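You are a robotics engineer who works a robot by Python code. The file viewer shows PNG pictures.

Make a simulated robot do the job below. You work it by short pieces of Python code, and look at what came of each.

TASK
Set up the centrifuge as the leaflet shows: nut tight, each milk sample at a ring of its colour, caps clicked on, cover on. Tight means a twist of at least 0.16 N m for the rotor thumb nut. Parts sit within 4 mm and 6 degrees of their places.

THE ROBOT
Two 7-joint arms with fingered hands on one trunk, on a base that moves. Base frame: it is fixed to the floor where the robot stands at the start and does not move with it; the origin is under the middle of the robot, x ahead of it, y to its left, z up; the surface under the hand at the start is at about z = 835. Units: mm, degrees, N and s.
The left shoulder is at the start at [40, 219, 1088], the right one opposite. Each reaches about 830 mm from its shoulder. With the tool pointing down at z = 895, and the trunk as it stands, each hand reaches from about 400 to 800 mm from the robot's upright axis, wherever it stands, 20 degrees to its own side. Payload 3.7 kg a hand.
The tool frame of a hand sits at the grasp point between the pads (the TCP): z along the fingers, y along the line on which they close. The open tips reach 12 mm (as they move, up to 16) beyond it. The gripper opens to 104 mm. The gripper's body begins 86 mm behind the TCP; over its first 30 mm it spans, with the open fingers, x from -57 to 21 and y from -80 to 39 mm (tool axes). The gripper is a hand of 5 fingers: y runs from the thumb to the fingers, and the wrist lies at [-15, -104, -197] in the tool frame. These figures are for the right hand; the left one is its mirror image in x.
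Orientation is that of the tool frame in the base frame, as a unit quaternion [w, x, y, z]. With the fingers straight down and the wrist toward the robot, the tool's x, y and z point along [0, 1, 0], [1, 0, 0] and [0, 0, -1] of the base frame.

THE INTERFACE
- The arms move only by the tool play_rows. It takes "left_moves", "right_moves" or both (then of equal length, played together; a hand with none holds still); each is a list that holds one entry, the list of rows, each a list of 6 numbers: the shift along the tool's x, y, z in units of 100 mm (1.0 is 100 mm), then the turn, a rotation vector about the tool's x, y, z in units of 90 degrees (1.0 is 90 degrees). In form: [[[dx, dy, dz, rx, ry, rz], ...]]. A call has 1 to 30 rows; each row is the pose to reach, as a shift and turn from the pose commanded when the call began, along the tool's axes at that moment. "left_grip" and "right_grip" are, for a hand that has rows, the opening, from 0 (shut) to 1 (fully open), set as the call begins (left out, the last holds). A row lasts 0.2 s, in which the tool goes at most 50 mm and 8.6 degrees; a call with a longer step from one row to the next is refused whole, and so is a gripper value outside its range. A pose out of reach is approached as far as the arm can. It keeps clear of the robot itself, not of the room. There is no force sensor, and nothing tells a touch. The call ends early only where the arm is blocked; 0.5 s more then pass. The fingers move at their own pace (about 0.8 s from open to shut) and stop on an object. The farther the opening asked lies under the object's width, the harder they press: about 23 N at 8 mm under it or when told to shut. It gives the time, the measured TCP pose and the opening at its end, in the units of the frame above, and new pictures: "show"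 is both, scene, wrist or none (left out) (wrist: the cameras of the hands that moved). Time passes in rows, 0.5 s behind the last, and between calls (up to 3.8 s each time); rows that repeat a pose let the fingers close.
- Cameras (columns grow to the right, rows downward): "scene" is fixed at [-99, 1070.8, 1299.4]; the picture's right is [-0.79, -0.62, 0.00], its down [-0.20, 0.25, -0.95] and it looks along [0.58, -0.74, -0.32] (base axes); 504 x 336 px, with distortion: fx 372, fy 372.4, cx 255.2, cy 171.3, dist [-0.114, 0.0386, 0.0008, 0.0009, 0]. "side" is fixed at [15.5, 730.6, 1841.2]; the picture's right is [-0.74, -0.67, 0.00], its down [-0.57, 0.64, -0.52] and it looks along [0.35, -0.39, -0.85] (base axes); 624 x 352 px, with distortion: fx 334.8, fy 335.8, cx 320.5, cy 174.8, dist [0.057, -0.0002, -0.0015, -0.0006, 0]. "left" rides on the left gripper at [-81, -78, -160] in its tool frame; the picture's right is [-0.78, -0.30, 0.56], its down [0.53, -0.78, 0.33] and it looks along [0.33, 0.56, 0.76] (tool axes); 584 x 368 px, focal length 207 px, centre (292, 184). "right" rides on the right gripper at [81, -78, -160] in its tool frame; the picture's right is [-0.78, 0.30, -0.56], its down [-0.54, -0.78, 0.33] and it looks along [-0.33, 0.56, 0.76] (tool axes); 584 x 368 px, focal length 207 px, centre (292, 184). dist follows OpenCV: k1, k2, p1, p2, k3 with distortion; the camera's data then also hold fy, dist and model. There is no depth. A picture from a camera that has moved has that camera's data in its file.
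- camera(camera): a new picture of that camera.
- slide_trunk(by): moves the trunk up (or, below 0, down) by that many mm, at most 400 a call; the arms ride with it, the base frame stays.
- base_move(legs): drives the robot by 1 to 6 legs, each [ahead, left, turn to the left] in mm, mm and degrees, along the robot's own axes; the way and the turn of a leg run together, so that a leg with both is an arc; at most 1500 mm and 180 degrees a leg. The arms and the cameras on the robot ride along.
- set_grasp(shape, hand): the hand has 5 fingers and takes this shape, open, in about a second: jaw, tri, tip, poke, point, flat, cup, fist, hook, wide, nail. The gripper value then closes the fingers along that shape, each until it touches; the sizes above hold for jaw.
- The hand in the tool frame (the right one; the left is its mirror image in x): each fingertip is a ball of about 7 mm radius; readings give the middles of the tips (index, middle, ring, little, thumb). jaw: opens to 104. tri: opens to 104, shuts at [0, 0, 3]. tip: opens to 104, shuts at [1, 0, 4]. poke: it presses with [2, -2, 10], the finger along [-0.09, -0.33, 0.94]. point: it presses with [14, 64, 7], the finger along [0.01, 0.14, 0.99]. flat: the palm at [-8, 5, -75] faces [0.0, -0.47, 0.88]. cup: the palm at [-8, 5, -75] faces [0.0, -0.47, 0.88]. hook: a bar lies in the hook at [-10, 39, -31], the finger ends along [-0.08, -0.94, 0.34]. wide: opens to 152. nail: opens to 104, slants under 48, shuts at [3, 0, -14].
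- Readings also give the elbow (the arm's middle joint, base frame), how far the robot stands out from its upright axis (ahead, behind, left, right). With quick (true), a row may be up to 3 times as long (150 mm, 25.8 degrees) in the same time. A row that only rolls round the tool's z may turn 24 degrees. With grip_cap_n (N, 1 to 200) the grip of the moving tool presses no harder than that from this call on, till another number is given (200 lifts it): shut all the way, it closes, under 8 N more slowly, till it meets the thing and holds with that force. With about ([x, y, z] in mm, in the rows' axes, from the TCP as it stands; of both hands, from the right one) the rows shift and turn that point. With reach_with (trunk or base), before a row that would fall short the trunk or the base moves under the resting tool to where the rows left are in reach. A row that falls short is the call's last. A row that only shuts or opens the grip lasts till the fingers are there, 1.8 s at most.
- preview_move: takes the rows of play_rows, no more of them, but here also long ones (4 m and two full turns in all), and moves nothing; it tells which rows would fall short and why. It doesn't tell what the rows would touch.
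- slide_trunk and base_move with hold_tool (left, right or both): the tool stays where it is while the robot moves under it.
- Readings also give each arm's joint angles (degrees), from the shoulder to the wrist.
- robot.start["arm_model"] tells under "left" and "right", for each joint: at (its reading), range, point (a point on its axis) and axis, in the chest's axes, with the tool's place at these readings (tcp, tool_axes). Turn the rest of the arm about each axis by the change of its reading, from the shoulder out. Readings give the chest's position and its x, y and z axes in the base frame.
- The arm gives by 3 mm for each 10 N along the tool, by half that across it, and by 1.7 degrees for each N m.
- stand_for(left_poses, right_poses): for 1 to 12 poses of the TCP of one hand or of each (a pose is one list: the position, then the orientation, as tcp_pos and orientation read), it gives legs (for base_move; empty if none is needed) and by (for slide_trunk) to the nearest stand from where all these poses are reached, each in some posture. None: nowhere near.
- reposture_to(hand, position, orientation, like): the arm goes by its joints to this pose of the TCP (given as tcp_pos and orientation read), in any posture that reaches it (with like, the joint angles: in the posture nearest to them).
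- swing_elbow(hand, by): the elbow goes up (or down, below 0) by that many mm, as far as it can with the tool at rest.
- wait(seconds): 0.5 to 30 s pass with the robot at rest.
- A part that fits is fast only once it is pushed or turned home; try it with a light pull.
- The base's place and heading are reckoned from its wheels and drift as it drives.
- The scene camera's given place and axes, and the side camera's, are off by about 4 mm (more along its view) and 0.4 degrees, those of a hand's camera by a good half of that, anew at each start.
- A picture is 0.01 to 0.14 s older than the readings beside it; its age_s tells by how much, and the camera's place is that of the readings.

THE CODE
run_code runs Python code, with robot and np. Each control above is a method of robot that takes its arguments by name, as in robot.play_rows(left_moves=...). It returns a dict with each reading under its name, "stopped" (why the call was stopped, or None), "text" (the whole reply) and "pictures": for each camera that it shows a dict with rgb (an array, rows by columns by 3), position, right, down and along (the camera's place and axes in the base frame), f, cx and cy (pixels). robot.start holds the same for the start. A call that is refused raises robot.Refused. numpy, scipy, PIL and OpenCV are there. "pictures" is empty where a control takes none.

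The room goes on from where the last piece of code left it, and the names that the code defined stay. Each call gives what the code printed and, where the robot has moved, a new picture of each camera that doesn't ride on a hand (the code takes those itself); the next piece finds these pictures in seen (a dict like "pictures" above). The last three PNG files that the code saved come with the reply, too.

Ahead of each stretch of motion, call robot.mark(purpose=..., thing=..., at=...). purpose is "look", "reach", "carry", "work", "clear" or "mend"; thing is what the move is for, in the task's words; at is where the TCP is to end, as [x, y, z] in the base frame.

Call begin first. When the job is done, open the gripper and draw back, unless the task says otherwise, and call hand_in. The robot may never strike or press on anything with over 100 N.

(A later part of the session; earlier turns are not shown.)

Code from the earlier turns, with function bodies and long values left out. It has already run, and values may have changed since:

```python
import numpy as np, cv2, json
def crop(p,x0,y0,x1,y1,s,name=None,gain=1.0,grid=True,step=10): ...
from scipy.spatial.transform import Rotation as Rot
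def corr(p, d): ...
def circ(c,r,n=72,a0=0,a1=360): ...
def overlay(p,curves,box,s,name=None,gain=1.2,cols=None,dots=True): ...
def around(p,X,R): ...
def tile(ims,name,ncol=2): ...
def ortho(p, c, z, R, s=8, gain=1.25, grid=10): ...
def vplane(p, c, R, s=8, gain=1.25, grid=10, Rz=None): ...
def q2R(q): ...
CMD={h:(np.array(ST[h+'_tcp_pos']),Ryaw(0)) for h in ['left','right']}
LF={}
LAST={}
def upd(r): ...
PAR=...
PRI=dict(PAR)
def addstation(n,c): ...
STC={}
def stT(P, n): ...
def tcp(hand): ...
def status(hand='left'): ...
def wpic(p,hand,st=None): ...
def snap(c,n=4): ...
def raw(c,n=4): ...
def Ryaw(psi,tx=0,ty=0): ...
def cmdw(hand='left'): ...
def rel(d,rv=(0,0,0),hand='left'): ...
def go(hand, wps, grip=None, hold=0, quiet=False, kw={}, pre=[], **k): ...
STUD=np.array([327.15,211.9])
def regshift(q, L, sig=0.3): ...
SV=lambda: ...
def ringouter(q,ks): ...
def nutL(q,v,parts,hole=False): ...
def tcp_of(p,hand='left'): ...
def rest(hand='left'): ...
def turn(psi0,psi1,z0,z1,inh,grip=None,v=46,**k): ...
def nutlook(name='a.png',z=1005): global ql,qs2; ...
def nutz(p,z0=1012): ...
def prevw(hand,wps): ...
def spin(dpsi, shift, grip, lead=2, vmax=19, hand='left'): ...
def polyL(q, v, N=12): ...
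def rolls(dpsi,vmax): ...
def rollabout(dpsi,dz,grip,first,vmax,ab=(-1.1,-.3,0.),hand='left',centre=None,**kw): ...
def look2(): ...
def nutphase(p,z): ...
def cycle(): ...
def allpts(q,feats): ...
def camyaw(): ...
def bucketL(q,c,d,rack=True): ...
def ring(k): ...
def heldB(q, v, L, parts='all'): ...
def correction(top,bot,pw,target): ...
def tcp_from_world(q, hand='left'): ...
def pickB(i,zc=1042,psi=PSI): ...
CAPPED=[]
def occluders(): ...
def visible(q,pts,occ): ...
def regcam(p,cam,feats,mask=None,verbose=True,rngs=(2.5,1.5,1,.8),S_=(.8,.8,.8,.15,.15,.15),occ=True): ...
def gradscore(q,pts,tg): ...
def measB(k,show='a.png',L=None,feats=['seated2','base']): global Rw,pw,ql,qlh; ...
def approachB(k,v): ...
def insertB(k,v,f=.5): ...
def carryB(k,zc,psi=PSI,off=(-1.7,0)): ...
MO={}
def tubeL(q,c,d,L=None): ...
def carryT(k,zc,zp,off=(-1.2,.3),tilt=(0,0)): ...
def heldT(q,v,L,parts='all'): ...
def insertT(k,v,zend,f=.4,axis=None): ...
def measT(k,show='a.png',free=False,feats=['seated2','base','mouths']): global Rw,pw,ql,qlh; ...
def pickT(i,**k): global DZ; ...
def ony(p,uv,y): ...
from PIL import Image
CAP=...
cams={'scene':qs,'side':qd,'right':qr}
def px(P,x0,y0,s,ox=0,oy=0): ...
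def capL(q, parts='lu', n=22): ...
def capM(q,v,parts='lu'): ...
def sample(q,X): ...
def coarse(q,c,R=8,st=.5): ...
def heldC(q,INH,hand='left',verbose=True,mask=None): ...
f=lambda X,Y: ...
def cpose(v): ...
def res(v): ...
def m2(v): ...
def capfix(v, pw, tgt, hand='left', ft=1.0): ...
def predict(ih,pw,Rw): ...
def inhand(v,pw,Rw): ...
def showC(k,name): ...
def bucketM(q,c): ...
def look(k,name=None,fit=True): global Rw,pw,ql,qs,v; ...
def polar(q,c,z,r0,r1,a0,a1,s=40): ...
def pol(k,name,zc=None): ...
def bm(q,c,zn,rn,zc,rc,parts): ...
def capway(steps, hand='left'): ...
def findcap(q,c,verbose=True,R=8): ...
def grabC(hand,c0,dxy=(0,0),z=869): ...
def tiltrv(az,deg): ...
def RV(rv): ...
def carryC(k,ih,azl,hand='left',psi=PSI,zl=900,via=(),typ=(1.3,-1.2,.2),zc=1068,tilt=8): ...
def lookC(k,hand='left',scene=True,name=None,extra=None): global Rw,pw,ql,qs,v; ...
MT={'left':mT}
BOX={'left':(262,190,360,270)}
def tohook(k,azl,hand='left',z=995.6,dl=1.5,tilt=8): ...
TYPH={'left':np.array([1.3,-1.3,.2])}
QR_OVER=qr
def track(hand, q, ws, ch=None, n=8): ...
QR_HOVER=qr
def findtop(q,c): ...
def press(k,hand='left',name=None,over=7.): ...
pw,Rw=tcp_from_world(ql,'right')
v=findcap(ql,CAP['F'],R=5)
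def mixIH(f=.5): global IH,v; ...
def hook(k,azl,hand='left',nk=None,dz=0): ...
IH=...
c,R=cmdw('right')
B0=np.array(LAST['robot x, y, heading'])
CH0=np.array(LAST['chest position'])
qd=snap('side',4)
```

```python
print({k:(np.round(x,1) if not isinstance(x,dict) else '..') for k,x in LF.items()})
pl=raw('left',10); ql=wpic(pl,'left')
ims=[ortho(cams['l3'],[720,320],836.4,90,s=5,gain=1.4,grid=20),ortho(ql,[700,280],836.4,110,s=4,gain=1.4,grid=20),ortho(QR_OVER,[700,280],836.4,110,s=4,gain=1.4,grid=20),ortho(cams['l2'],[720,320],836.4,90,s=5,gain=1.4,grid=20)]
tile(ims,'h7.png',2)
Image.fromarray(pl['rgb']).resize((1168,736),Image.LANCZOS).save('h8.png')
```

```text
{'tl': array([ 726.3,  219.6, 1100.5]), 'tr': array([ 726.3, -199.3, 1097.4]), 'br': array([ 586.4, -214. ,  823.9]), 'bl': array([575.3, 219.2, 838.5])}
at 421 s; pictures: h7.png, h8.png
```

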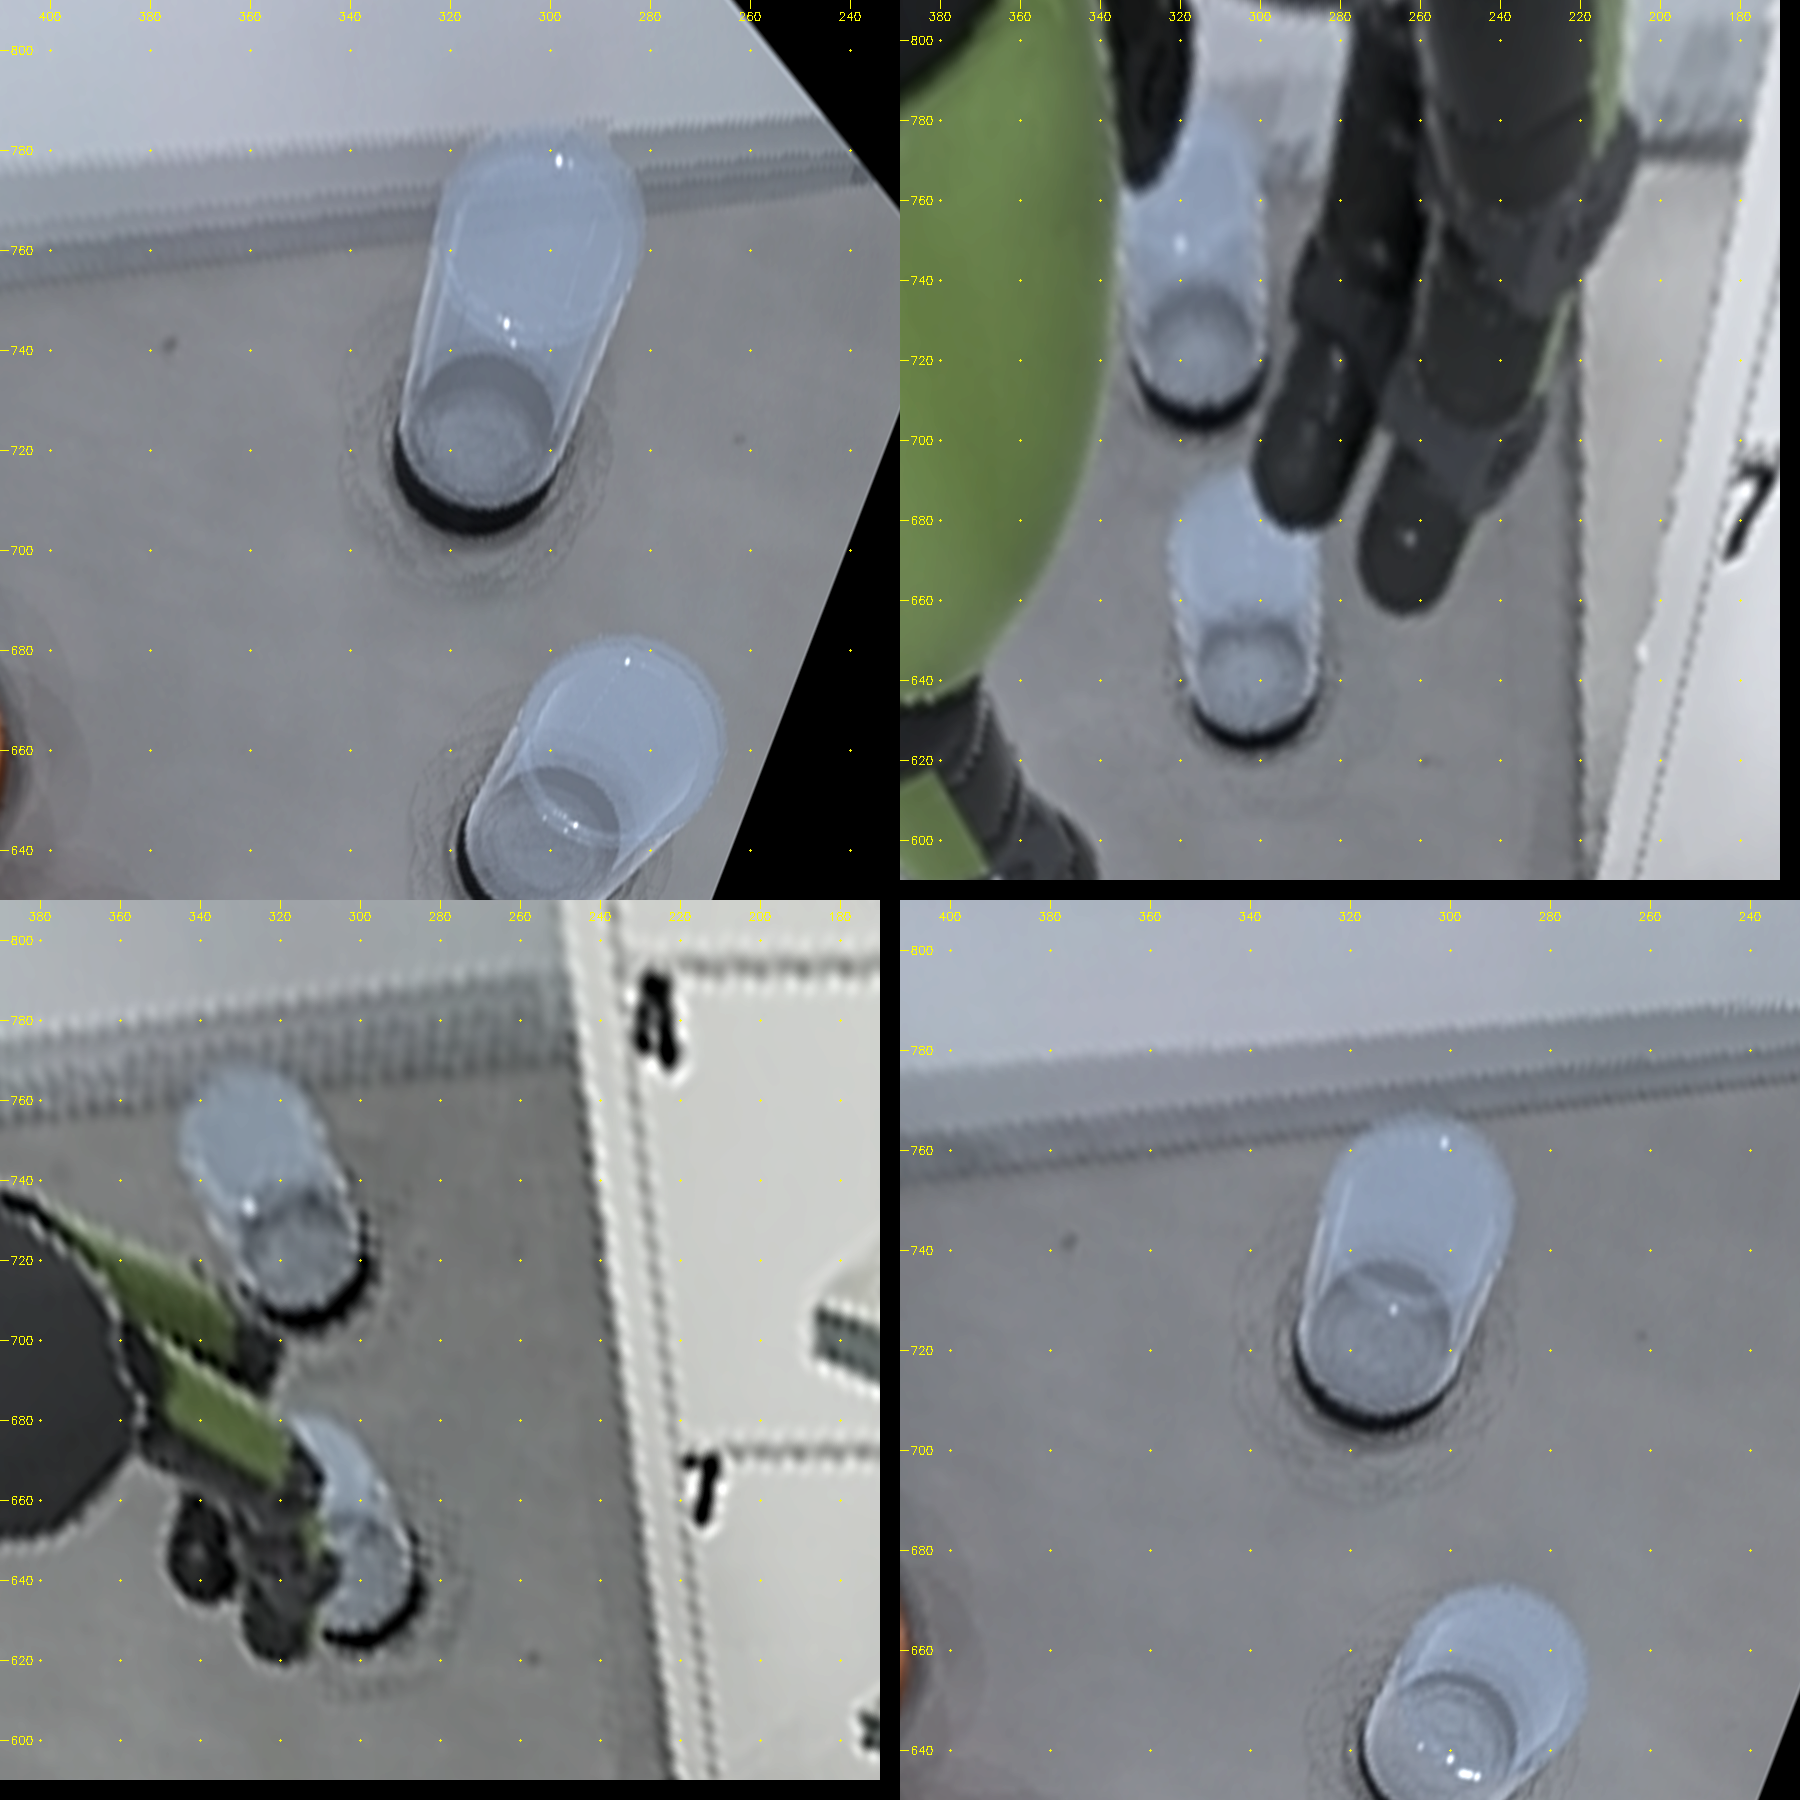

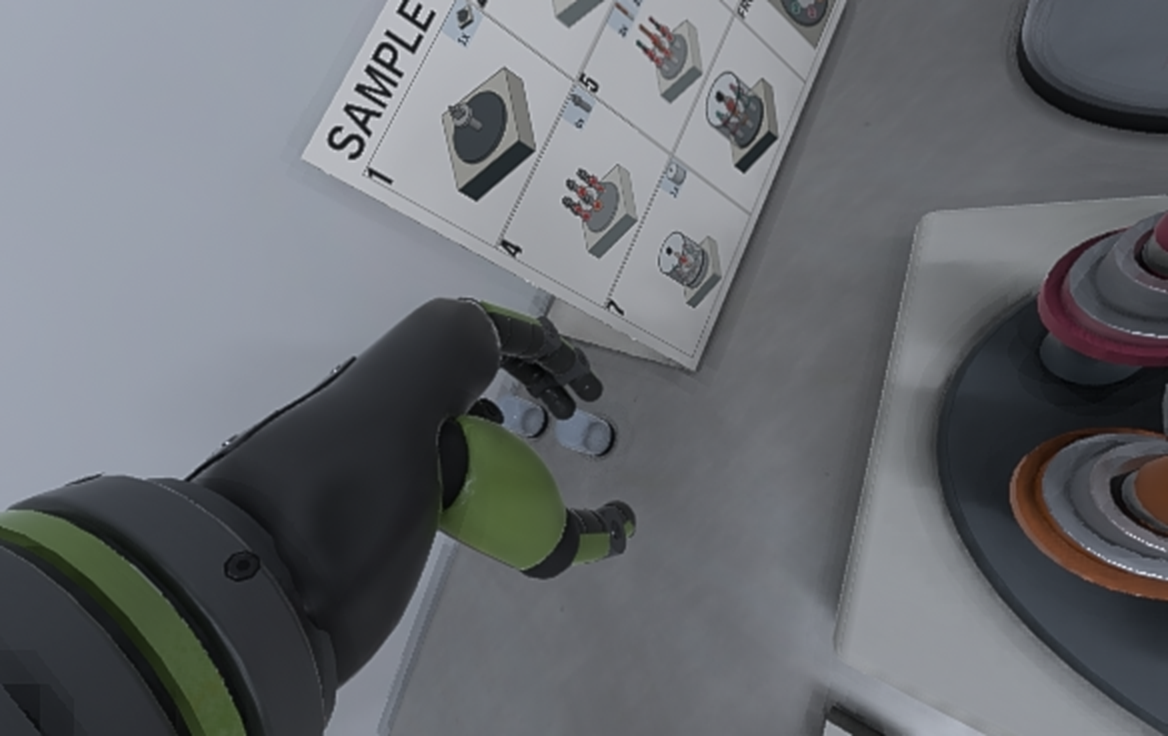

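```python
pL,RL=tcp('left'); pL=tcp_from_world(ql)[0]
qs=corr(snap('scene',8),[0,0,0,.06,-.01,0]); qd=snap('side',8); qr=wpic(raw('right',6),'right')
ims=[]
for q in (QR_HOVER,qs):
    d=pL-q['position']; d[2]=0; d/=np.linalg.norm(d); h=np.array([d[1],-d[0],0]); print('right of picture in tool axes',RL.T@h,'elev',np.degrees(np.arctan2(q['position'][2]-pL[2]-50,np.linalg.norm((pL-q['position'])[:2]))))
    ims.append(vplane(q,pL+[0,0,60],90,s=5,gain=1.5,grid=10))
tile(ims,'i1.png',2); print(pL)
def leanR(psi,deg,az=186.6): return RV(tiltrv(az,deg))@Ryaw(psi)
qL=np.array(LAST['left_joint angles']); qR=np.array(LAST['right_joint angles'])
for dx in(70,85,105):
    ch=CH0+[dx,0,0]; print(dx)
    track('left',qL,[('B',[640,302,869,-40]),('r2',[380,250,1010,-53.4]),('A',[720,315,869,leanR(-30,15)]),('r1',[387,187,1010,RV([0,0,-23.4])@leanR(-30,15)])],ch)
    track('right',qR,[('kn',[345,-90,992,35]),('up',[345,-90,1190,35]),('up',[327,212,1190,55]),('dn',[327,212,1054,55])],ch)
```

```text
right of picture in tool axes [ 0.27  0.96 -0.  ] elev 31.114721971725963
right of picture in tool axes [-0.98 -0.19 -0.  ] elev 14.504360686871532
[536.12 302.47 990.27]
70
  B      [  96.   10. -110.   49.  110.  -43.   -6.] err 0.0 mg 33 [ 325.  535. 1112.]
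  r2     [ 129.   25. -111.  112.  102.  -43.   33.] err 0.0 mg 32 [ 243.  617. 1268.]
  A      [  92.    3. -114.   35.  100.  -29.    3.] err 0.0 mg 26 [ 328.  498. 1092.]
  r1     [ 133.   15. -115.  116.   71.  -35.   65.] err 0.0 mg 28 [ 243.  560. 1295.]
  kn     [113.  94. -91. 117. 105. -73. -10.] err 0.0 mg 27 [  10. -258. 1087.]
  up     [ 130.   73.  -78.   92.  113. -102.   -4.] err 0.0 mg 13 [  94. -237. 1163.]
  up     [128.  40. -77. 104. 118. -81.  20.] err 0.0 mg 34 [ 207. -131. 1249.]
  dn     [117.  48. -85. 124. 103. -66.  27.] err 0.0 mg 20 [ 212. -162. 1193.]
85
  B      [  98.   13. -112.   56.  108.  -41.   -0.] err 0.0 mg 35 [ 337.  550. 1122.]
  r2     [ 131.   26. -111.  115.  101.  -42.   36.] err 0.0 mg 29 [ 253.  618. 1273.]
  A      [  96.    7. -119.   45.   94.  -27.   15.] err 0.0 mg 28 [ 341.  517. 1109.]
  r1     [ 133.   15. -114.  118.   69.  -37.   68.] err 0.0 mg 26 [ 256.  562. 1296.]
  kn     [114.  96. -91. 119. 106. -74. -10.] err 0.0 mg 25 [  12. -258. 1082.]
  up     [ 130.   74.  -76.   94.  113. -103.   -3.] err 0.0 mg 12 [ 102. -241. 1158.]
  up     [129.  41. -76. 107. 119. -81.  22.] err 0.0 mg 34 [ 218. -134. 1250.]
  dn     [118.  48. -84. 127. 103. -66.  30.] err 0.0 mg 17 [ 224. -165. 1194.]
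105
  B      [ 100.   16. -114.   64.  105.  -38.    6.] err 0.0 mg 33 [ 352.  565. 1134.]
  r2     [ 132.   26. -111.  119.  100.  -42.   41.] err 0.0 mg 25 [ 266.  620. 1281.]
  A      [ 100.    9. -124.   55.   87.  -25.   28.] err 0.0 mg 23 [ 358.  533. 1129.]
  r1     [ 134.   15. -111.  122.   68.  -40.   71.] err 0.0 mg 22 [ 275.  563. 1297.]
  kn     [115. 100. -90. 122. 106. -76. -10.] err 0.0 mg 22 [  15. -257. 1074.]
  up     [ 130.   76.  -74.   97.  115. -105.   -1.] err 0.0 mg 10 [ 113. -244. 1152.]
  up     [130.  42. -75. 110. 120. -81.  25.] err 0.0 mg 34 [ 233. -138. 1251.]
  dn     [118.  49. -83. 131. 104. -67.  33.] err 0.0 mg 13 [ 239. -168. 1196.]
at 421 s; pictures: i1.png
```

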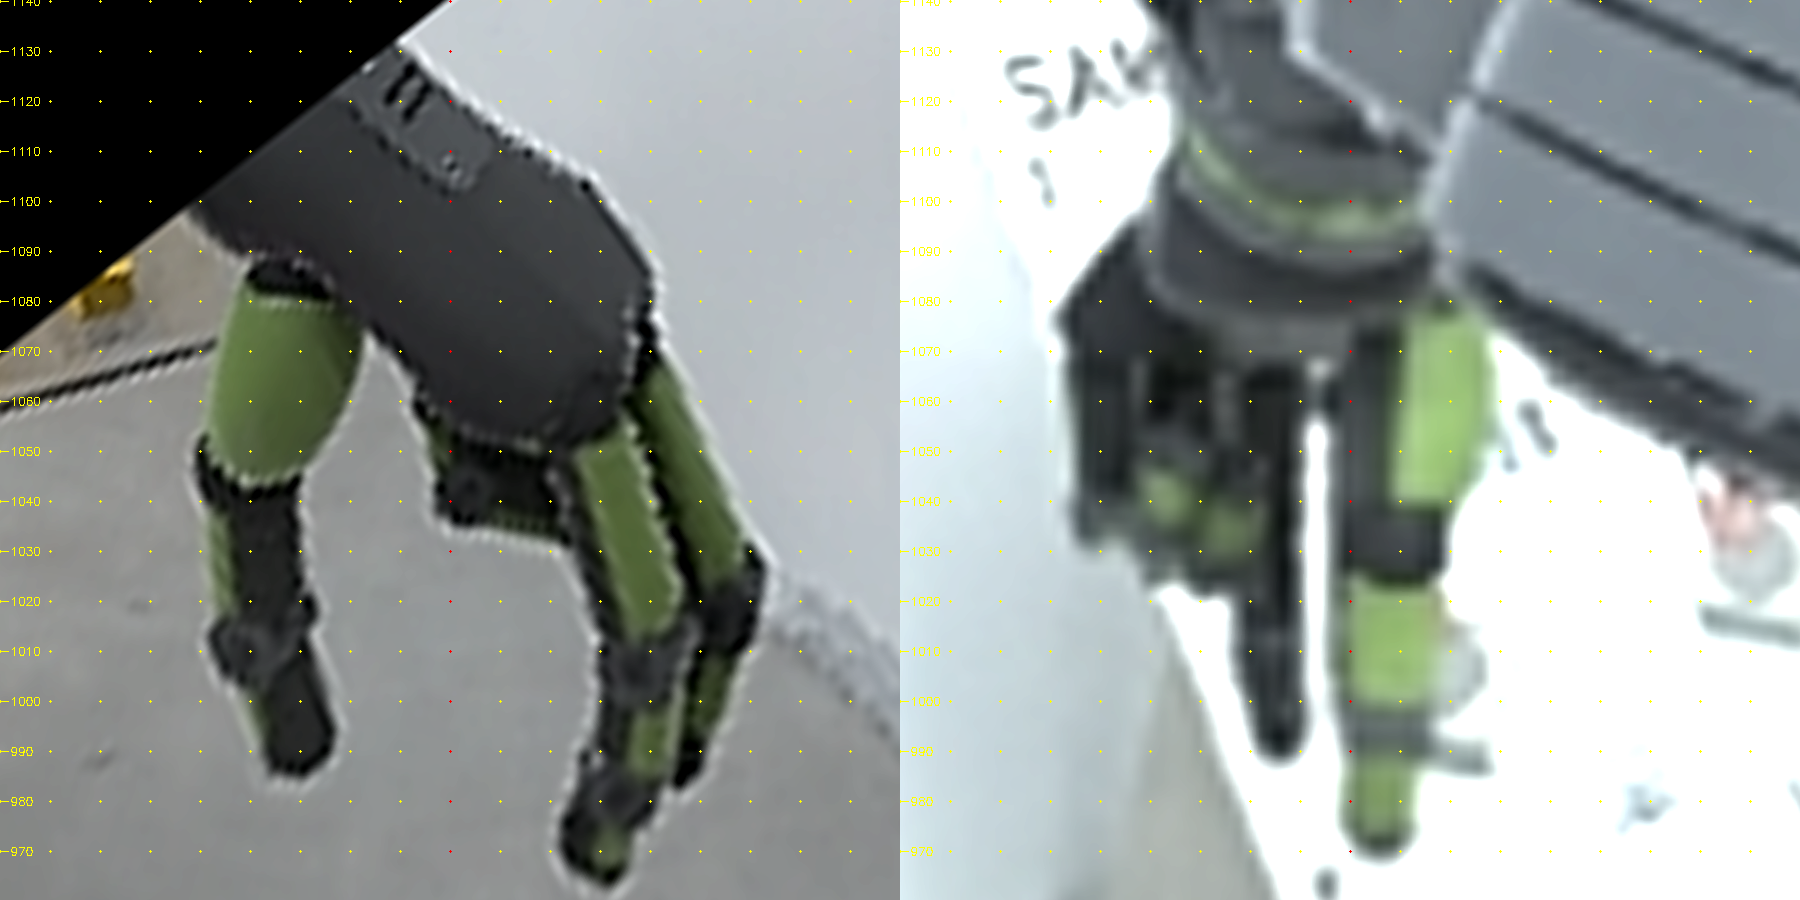

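```python
robot.mark(purpose='reach',thing='cap',at=[640.,302.,869.])
before={h:(np.array(LAST[h+'_tcp_pos']),q2R(LAST[h+'_orientation'])) for h in('left','right')}
r=upd(robot.base_move(legs=[[95,0,0]])); print(r['stopped'],r['text'][:200])
B1=np.array(LAST['robot x, y, heading']); print(B0,B1,LAST['chest position'])
Rb=Rot.from_euler('z',B1[2]-B0[2],degrees=True).as_matrix()
for h in('left','right'):
    p,R=CMD[h]; CMD[h]=(Rb@(p-[B0[0],B0[1],0])+[B1[0],B1[1],0],Rb@R)
addstation(2,[B1[0],B1[1],0])
R1_,t1_=stT(PAR,1); c2=STC[2]; sh=R1_@c2+t1_-c2
for j,x in enumerate([sh[0],sh[1],PAR['st1_2']]): PAR['st2_%d'%j]=x; PRI['st2_%d'%j]=x
STN=2
status('left'); status('right')
pl=raw('left',8); pr=raw('right',8)
ql=wpic(pl,'left'); qr=wpic(pr,'right')
cur=[np.vstack([circ([*CAP[c],836.4],16.4,24) for c in 'AB']),circ([345,-90,976],103,60),circ([345,-90,1000],16,20),np.vstack([circ([*ring(k),963],22,24) for k in range(6)]),circ([*STUD,905],96,60)]
tile([overlay(q,cur,(0,0,584,368),2.4,None,1.3) for q in(ql,qr)],'i2.png',1)
```

```text
None t: 422.4
left_tcp_pos: [629.8, 304.3, 991.4]
left_orientation: [-0.001, 0.906, 0.424, -0.001]
left_width: 48.2
left_shape: tri
left_fingertips: [[-9.0, 31.2, 4.5], [9.2, 31.1, 3.6], [26.0, -7.3, -55.9
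[-100.8  283.1   -0.5] [ -0.2 285.6  -0.1] [-1.8, 281.3, 1087.4]
t 422.4 left tcp [631.88 302.03 991.4 ] yaw -39.9 zaxis [-0.15  0.06] | cmd [635.42 311.81 990.  ] yaw -39.6 w 48.2 stopped None
   tips [[-9.0, 31.2, 4.5], [9.2, 31.1, 3.6], [26.0, -7.3, -55.9], [36.3, -8.3, -62.4], [0.0, -31.9, 3.1]] q [ 110.   16. -109.   62.  111.  -51.    4.]
t 422.4 right tcp [ 336.62  -88.52 1076.  ] yaw 34.9 zaxis [0.21 0.15] | cmd [ 343.19  -85.24 1075.  ] yaw 35.4 w 48.8 stopped None
   tips [[8.7, 32.4, 3.9], [-9.2, 30.5, 4.4], [-24.8, -6.9, -54.4], [-35.8, -7.0, -61.7], [0.2, -32.9, 3.2]] q [122.  91. -82. 114. 112. -89.  -5.]
at 422 s; pictures: scene, side, i2.png
```

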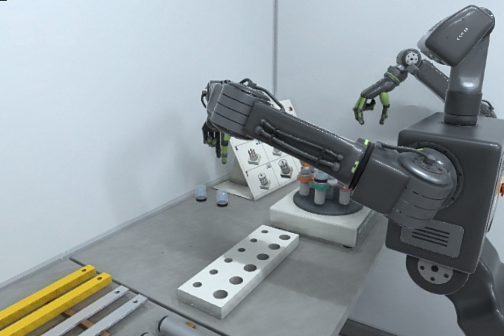

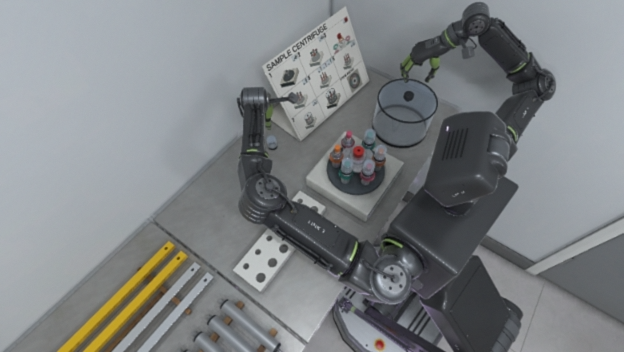

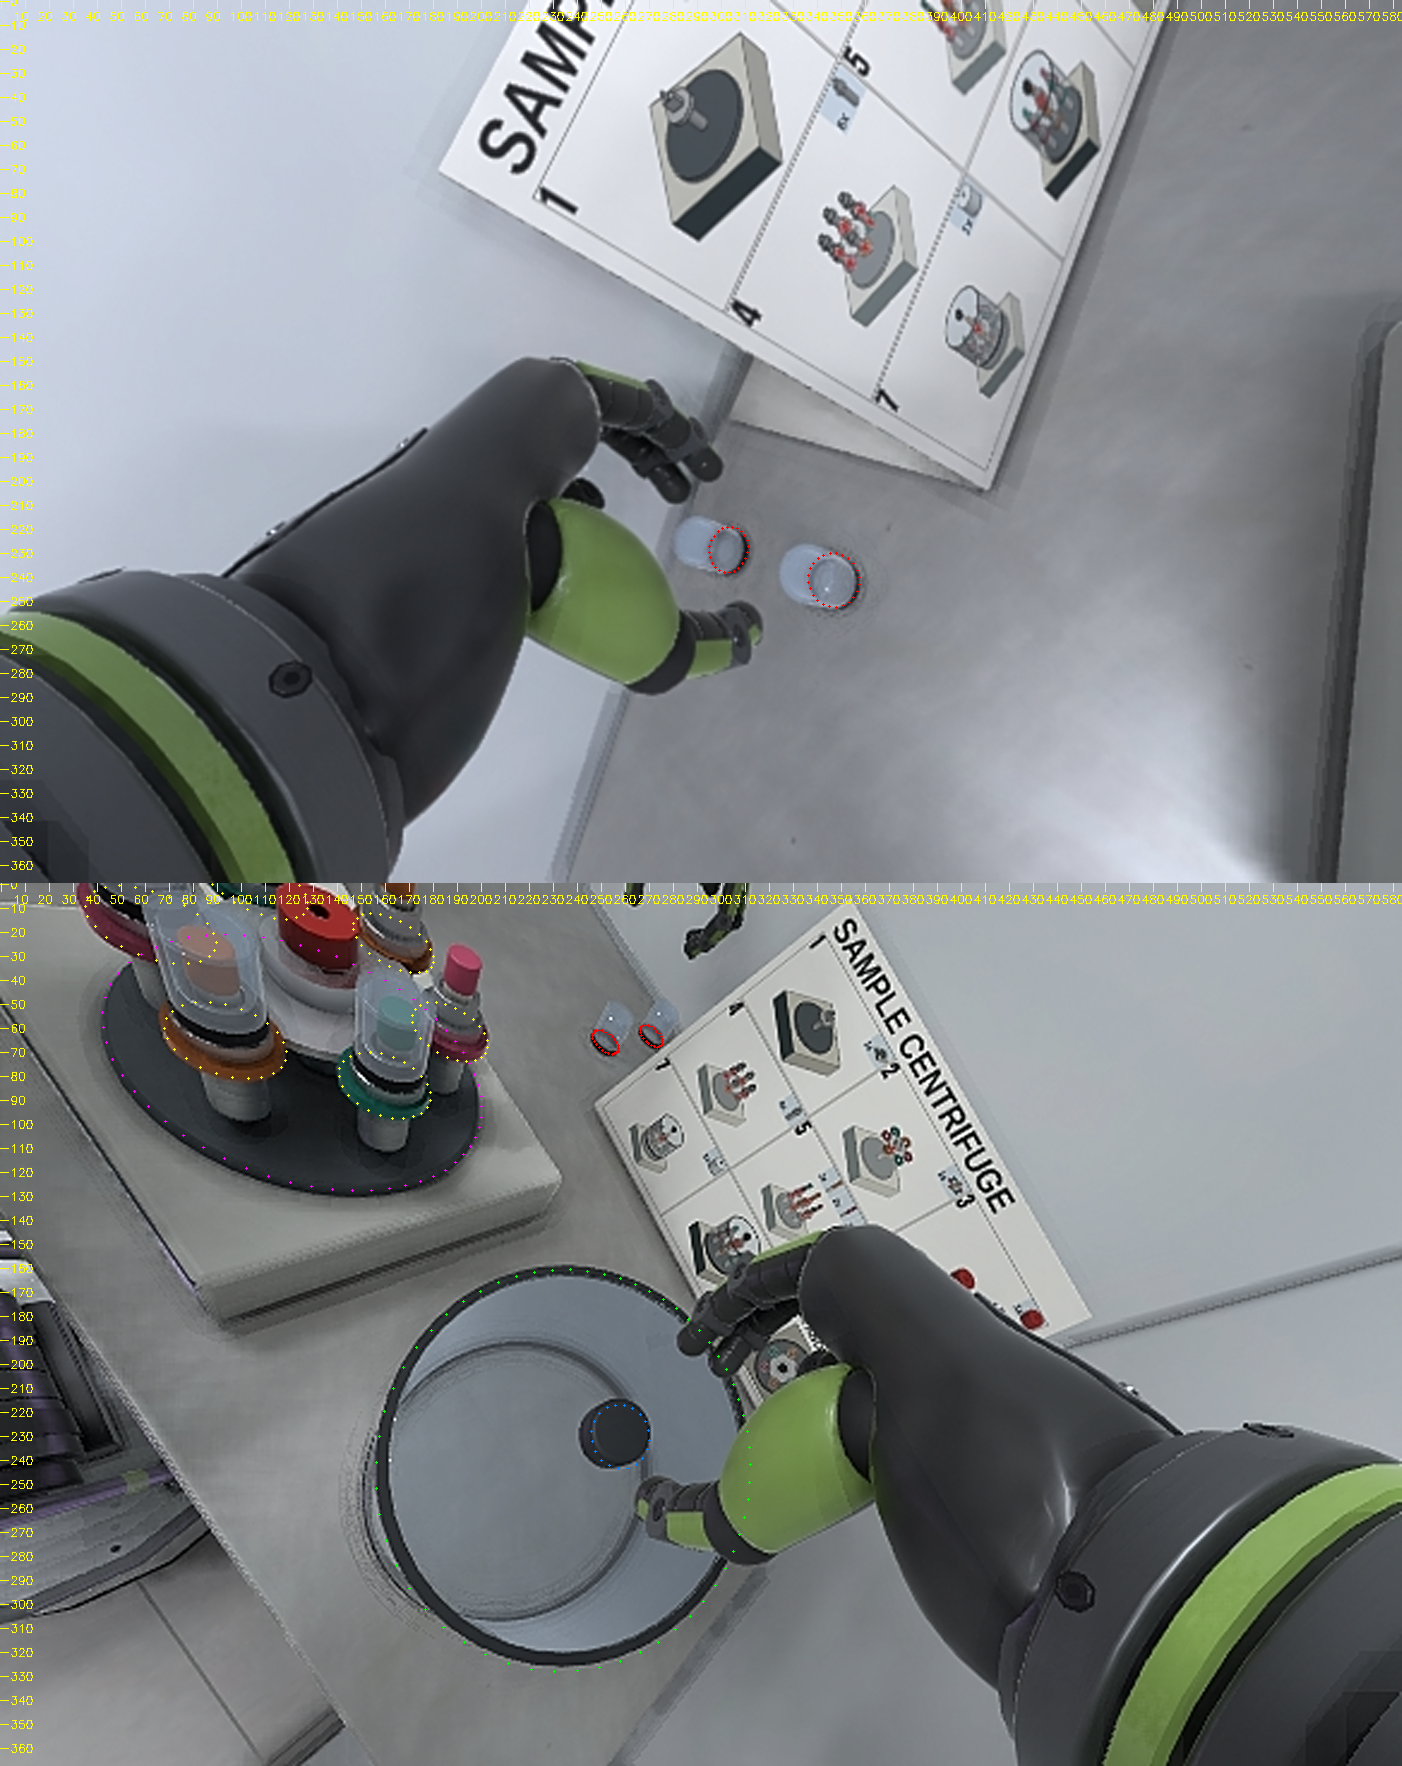

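```python
for h in('left','right'):
    p,R=CMD[h]; CMD[h]=(Rb.T@(p-[B1[0],B1[1],0])+[B0[0],B0[1],0]+[96.4,-.2,0],Rb.T@R)
qr=regcam(pr,'right',['seated2','base'],MT['right']); QR_KNOB=qr
print('right cam shift (world)',qr['position']-wpic(pr,'right')['position'])
for c in 'AB': w=findcap(ql,CAP[c],False,5); print(c,w[:2]-CAP[c])
print(tcp_from_world(ql)[0]-cmdw('left')[0],tcp_from_world(qr,'right')[0]-cmdw('right')[0])
YB=-40; w=findcap(ql,CAP['B'],False,5); g=w[:2]-Ryaw(YB)[:2,:2]@np.array([1.5,-2.7])-[.8,.2]
go('left',[[*g,945,YB],([*g,900,YB],20)],blend=[30,0],acc=.22)
pl=raw('left',4); ql=wpic(pl,'left'); pw,Rw=tcp_from_world(ql); print(pw,pw-cmdw()[0])
v=findcap(ql,CAP['B'],R=5); print(Rw.T@(v-pw))
QL_B=ql
overlay(ql,[capM(ql,v,'lu')[0][1],capM(ql,v,'tis')[0][1]],(220,140,390,280),7,'i3.png',1.3)
```

```text
reg right [ 0.3  -0.58 -0.05 -0.07 -0.    0.23] 47 0.11
right cam shift (world) [0.36 0.37 0.4 ]
A [-0.95  1.19]
B [-0.78  1.4 ]
[ 1.58 -1.88  0.32] [ 1.24 -1.02  0.67]
5 rows t 424.5 left tcp [641.28 299.62 901.3 ] yaw -39.9 zaxis [-0.15  0.06] | cmd [639.32 300.31 900.  ] yaw -40.0 w 48.2 stopped None
   tips [[-9.0, 31.2, 4.5], [9.2, 31.1, 3.6], [26.0, -7.3, -55.9], [36.3, -8.3, -62.4], [0.0, -31.9, 3.1]] q [ 102.   15. -112.   62.  107.  -43.    5.]
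[643.33 298.79 900.62] [ 4.   -1.52  0.62]
 gfit [640.38 302.07 836.4 ] ± [0.13 0.17 0.1 ] n 39 good 37 med 0.10
[ 0.74 -4.19 64.23]
at 425 s; pictures: scene, side, i3.png
```

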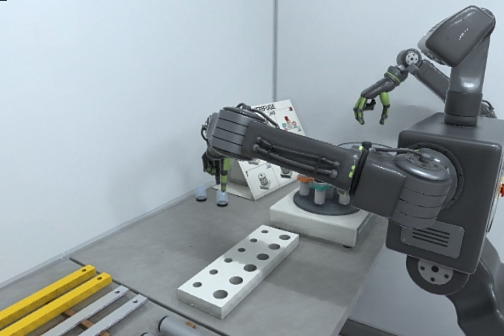

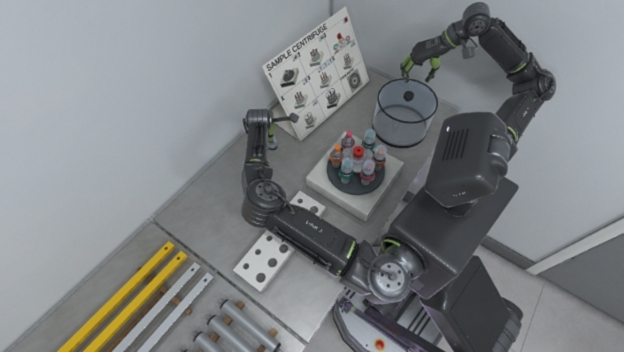

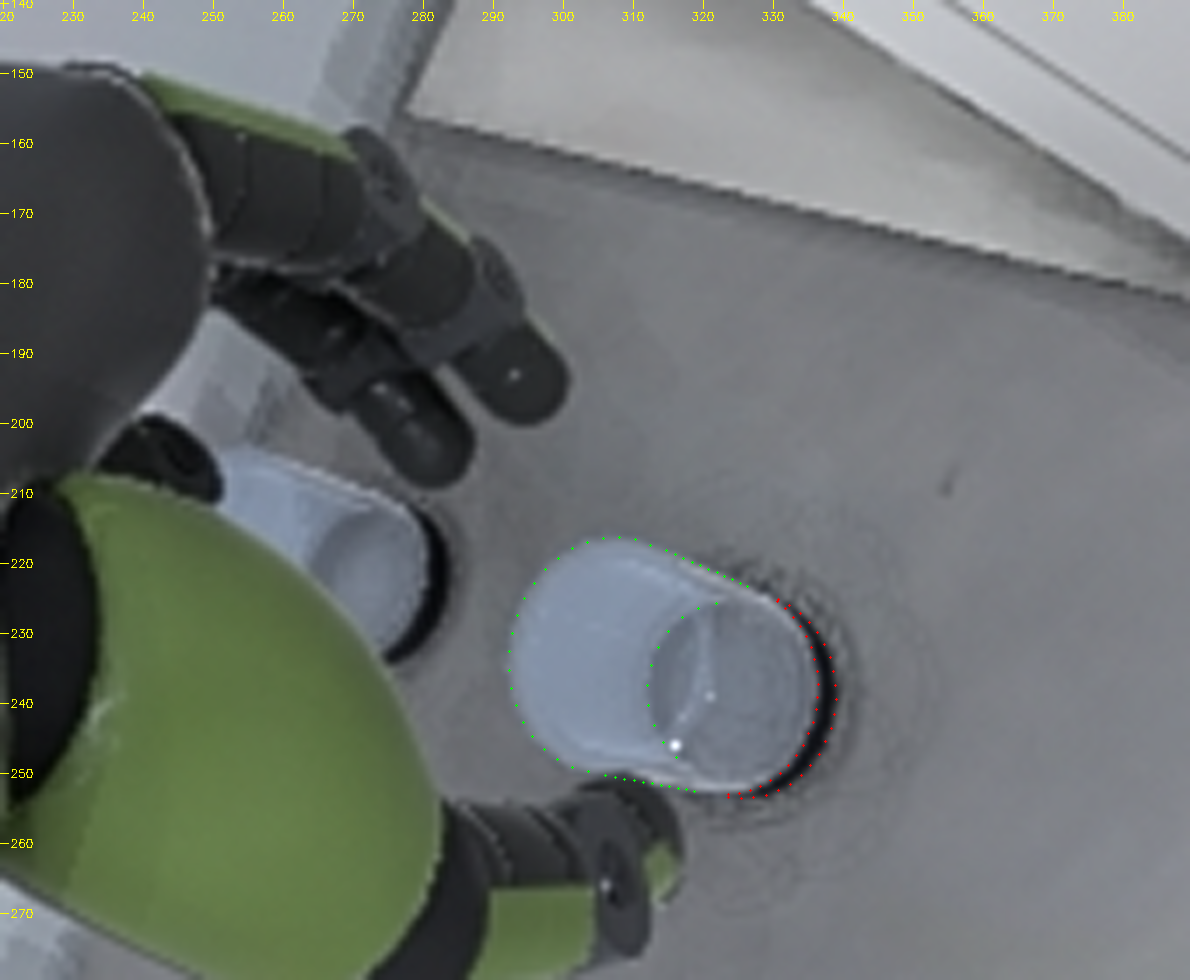

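```python
IH,im0=grabC('left',v[:2],dxy=Rw[:2,:2]@np.array([-.2,-.7]))
c,R=cmdw()
carryC(2,IH,225,via=[[c[0]-30,c[1],1072,R]],typ=(1.6,-1.5,.6))
print(LAST['left_elbow'])
lookC(2,name='i4.png')
```

```text
4 rows t 425.7 left tcp [640.97 298.42 869.1 ] yaw -40.1 zaxis [-0.15  0.06] | cmd [638.66 300.61 869.  ] yaw -40.0 w 48.2 stopped None
   tips [[-9.0, 31.2, 4.5], [9.2, 31.1, 3.6], [26.0, -7.3, -55.9], [36.3, -8.3, -62.4], [0.0, -31.9, 3.1]] q [  99.   15. -113.   62.  104.  -40.    6.]
   before [ 2.09 -3.71 33.98] [641.56 297.79 870.38]
t 427.2 left tcp [641.07 299.02 869.2 ] yaw -40.1 zaxis [-0.1  -0.05] | cmd [638.66 300.61 869.  ] yaw -40.0 w 23.8 stopped None
   tips [[-9.2, 16.4, 4.5], [8.7, 19.6, 3.3], [26.0, -7.3, -55.9], [35.4, -7.8, -62.5], [-0.1, -23.8, 3.3]] q [  99.   15. -113.   62.  104.  -40.    5.]
 gfit [640.92 301.77 836.41  -0.06   1.53] ± [0.2  0.2  0.1  0.51 0.67] n 54 good 45 med 0.12
   after (array([ 2.72, -3.15, 33.63]), array([ 0.02,  0.02, -1.  ])) [641.69 297.69 870.96] 870.0449518528125
14 rows t 430.4 left tcp [ 374.21  241.73 1058.8 ] yaw -53.5 zaxis [6.85 5.14] | cmd [ 374.41  244.68 1058.21] yaw -53.5 w 21.4 stopped None
   tips [[-8.5, 13.7, 4.3], [8.2, 17.6, 4.1], [24.3, -4.2, -65.8], [37.7, -4.3, -70.8], [-0.2, -21.7, 2.9]] q [ 138.   22. -107.  116.  102.  -50.   40.]
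[239.8, 603.0, 1312.3]
   reg left [ 0.17 -0.67 -0.48  0.11  0.17 -0.  ] 83 0.2
   tcp-cmd [ 1.   -3.67  1.5 ] pred [ 379.62  248.12 1026.84    5.38   -5.34] 
   fit [ 380.41  247.55 1026.89    5.57   -5.05] 46 off [ 0.03 -2.89] ih (array([ 3.02, -2.22, 33.63]), array([ 0.02,  0.02, -1.  ]))
at 430 s; pictures: scene, side, i4.png
```

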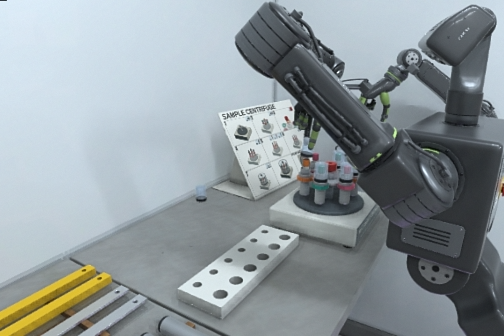

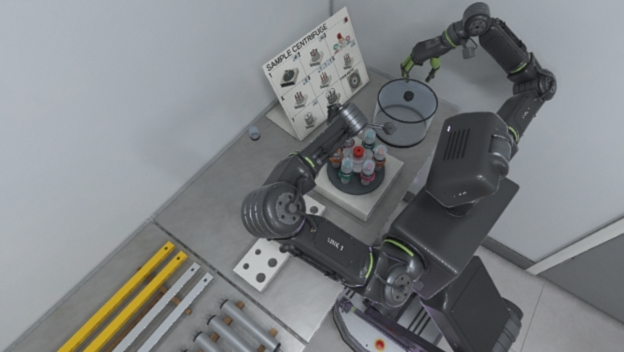

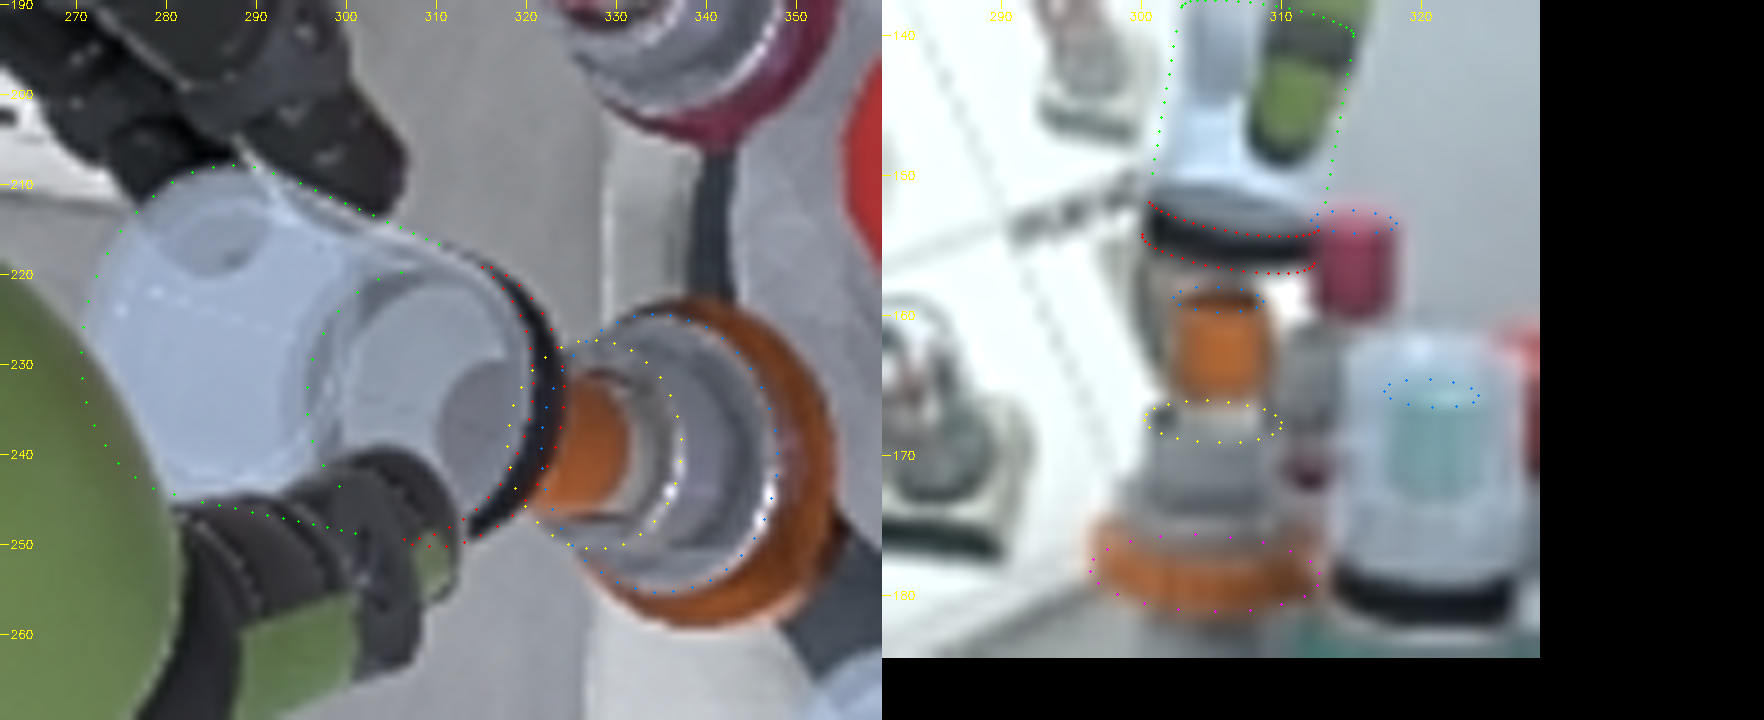

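```python
TYPH['left']=np.array([1.4,-2.6,.8]); IH=(IH[0]-[0,0,.4],IH[1])
n=inhand(v,pw,Rw); IH=(np.r_[n[0][:2]-[.25,.25],IH[0][2]],.5*(IH[1]+n[1])); v=predict(IH,pw,Rw); print(v)
tohook(2,225); lookC(2,name='i5.png')
```

```text
[ 380.02  247.57 1027.24    5.47   -5.19]
   d [ -1.13   1.28 -31.7 ] [ 0.19 -0.47  0.  ]
5 rows t 431.7 left tcp [ 373.71  243.73 1030.  ] yaw -53.6 zaxis [7.21 5.49] | cmd [ 373.28  245.96 1026.51] yaw -53.5 w 22.0 stopped None
   tips [[-8.5, 13.7, 4.3], [8.2, 17.6, 4.1], [24.3, -4.2, -65.8], [37.7, -4.3, -70.8], [-0.2, -21.7, 2.9]] q [ 137.   22. -109.  119.   96.  -48.   45.]
   reg left [-0.4  -0.51 -0.68  0.09  0.15  0.05] 70 0.2
   tcp-cmd [ 0.81 -3.3   1.99] pred [378.88 249.41 996.1    5.8   -5.5 ] 
   fit [379.05 249.47 996.12   5.77  -5.46] 46 off [-1.33 -0.97] ih (array([ 2.94, -2.41, 33.24]), array([ 0.02,  0.02, -1.  ]))
at 432 s; pictures: scene, side, i5.png
```

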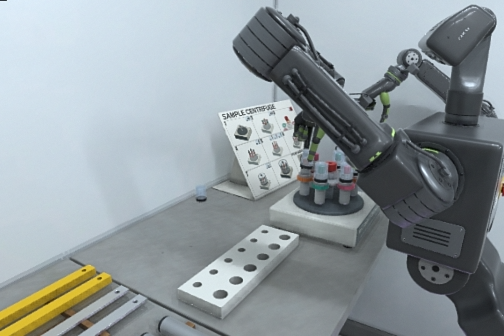

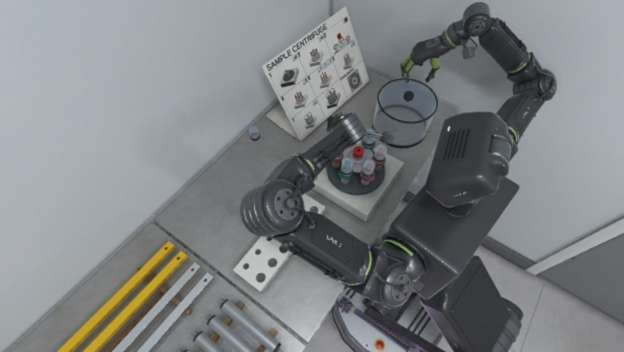

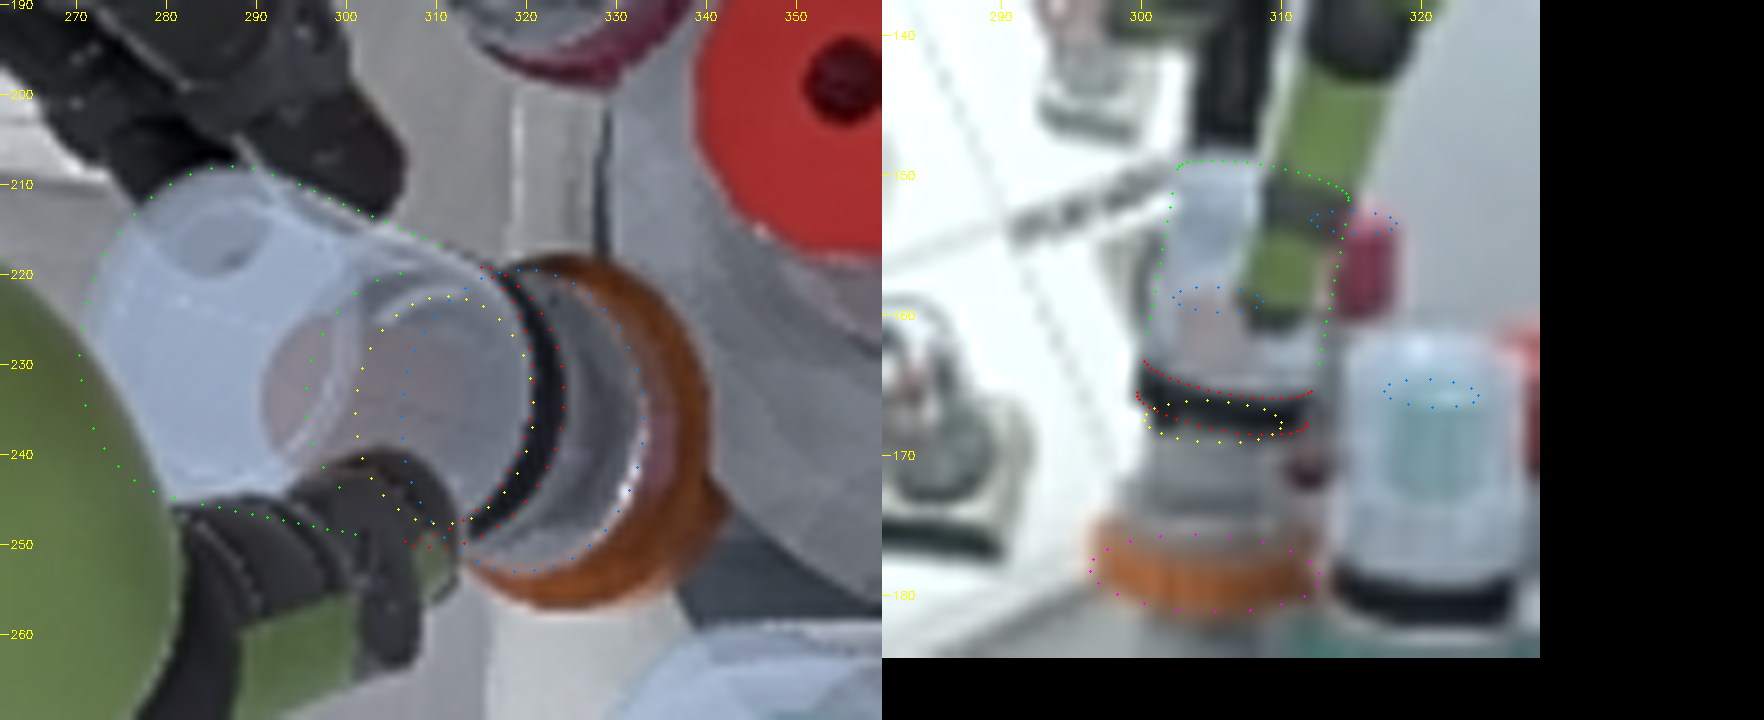

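```python
mixIH(.3); ZOFF=(pw-cmdw()[0])[2]
hook(2,225,nk=MO[2]+[.25,0]); lookC(2,name='i6.png')
def press(k,hand='left',name=None,over=7.,zoff=0):
    s=(ring(k)-v[:2])*.8
    go(hand,[(rel([*s,978.7-v[2]+2],hand=hand),5),(rel([*s,978.7-v[2]-over],hand=hand),3)],acc=.1,blend=0,hold=1)
    pl=raw(hand,4); q=regcam(pl,hand,['seated2','base'],MT[hand]); p_,R_=tcp_from_world(q,hand)
    lag=.5*(p_[2]+tcp(hand)[0][2])-cmdw(hand)[0][2]-zoff; print('   lag %.1f'%lag,'cap z',predict(IH,p_,R_)[2])
    s1=raw('scene',10); ims=[crop(q,*BOX[hand],8,None,1.4),crop(s1,*around(qs,np.array([*MO[k],985.]),50),15,None,1.2)]
    go(hand,[(rel([0,0,lag+5.5],hand=hand),5)],acc=.1)
    pl=raw(hand,4); s1=raw('scene',10); ims+=[crop(pl,*BOX[hand],8,None,1.4),crop(s1,*around(qs,np.array([*MO[k],985.]),50),15,None,1.2)]
    tile(ims,name,2)
if v[2]<988.3 and np.hypot(v[3],v[4])<2.5:
    IH=inhand(v,pw,Rw); press(2,name='i7.png',zoff=1.3)
```

```text
use [379.02 249.45 996.12   5.79  -5.49]
8 rows t 433.6 left tcp [ 379.82  248.23 1019.8 ] yaw -53.4 zaxis [ 1.63 -0.19] | cmd [ 378.47  250.69 1018.23] yaw -53.4 w 22.7 stopped None
   tips [[-8.5, 13.7, 4.3], [8.2, 17.6, 4.1], [24.3, -4.2, -65.8], [37.7, -4.3, -70.8], [-1.2, -20.6, 2.7]] q [ 133.   26. -110.  118.   99.  -43.   41.]
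   reg left [ 0.22 -0.61 -0.83  0.09  0.11 -0.07] 71 0.21
   tcp-cmd [ 1.51 -2.96  0.26] pred [381.77 251.16 985.27  -0.07  -0.06] 
   fit [381.49 250.96 985.29   0.57  -0.3 ] 43 off [1.11 0.52] ih (array([ 2.56, -2.44, 33.2 ]), array([ 0.01,  0.03, -1.  ]))
5 rows t 435.0 left tcp [ 378.82  248.43 1011.2 ] yaw -53.4 zaxis [ 1.96 -0.44] | cmd [ 377.56  250.74 1004.64] yaw -53.4 w 21.7 stopped None
   tips [[-10.1, 12.6, 2.6], [8.8, 18.2, 3.8], [24.3, -4.2, -65.8], [37.7, -4.3, -70.8], [0.0, -20.8, 1.9]] q [ 132.   26. -111.  119.   96.  -42.   43.]
   reg left [ 0.22 -0.19 -0.53  0.    0.18  0.06] 67 0.18
   lag 5.1 cap z 977.7569766606571
3 rows t 436.0 left tcp [ 379.32  249.03 1016.8 ] yaw -53.4 zaxis [ 1.63 -0.19] | cmd [ 377.56  250.74 1015.28] yaw -53.4 w 20.8 stopped None
   tips [[-10.5, 13.7, 4.2], [9.2, 18.8, 4.5], [24.3, -4.2, -65.8], [37.7, -4.3, -70.8], [-0.1, -21.6, 3.0]] q [ 132.   26. -110.  119.   98.  -43.   42.]
at 436 s; pictures: scene, side, i6.png, i7.png
```

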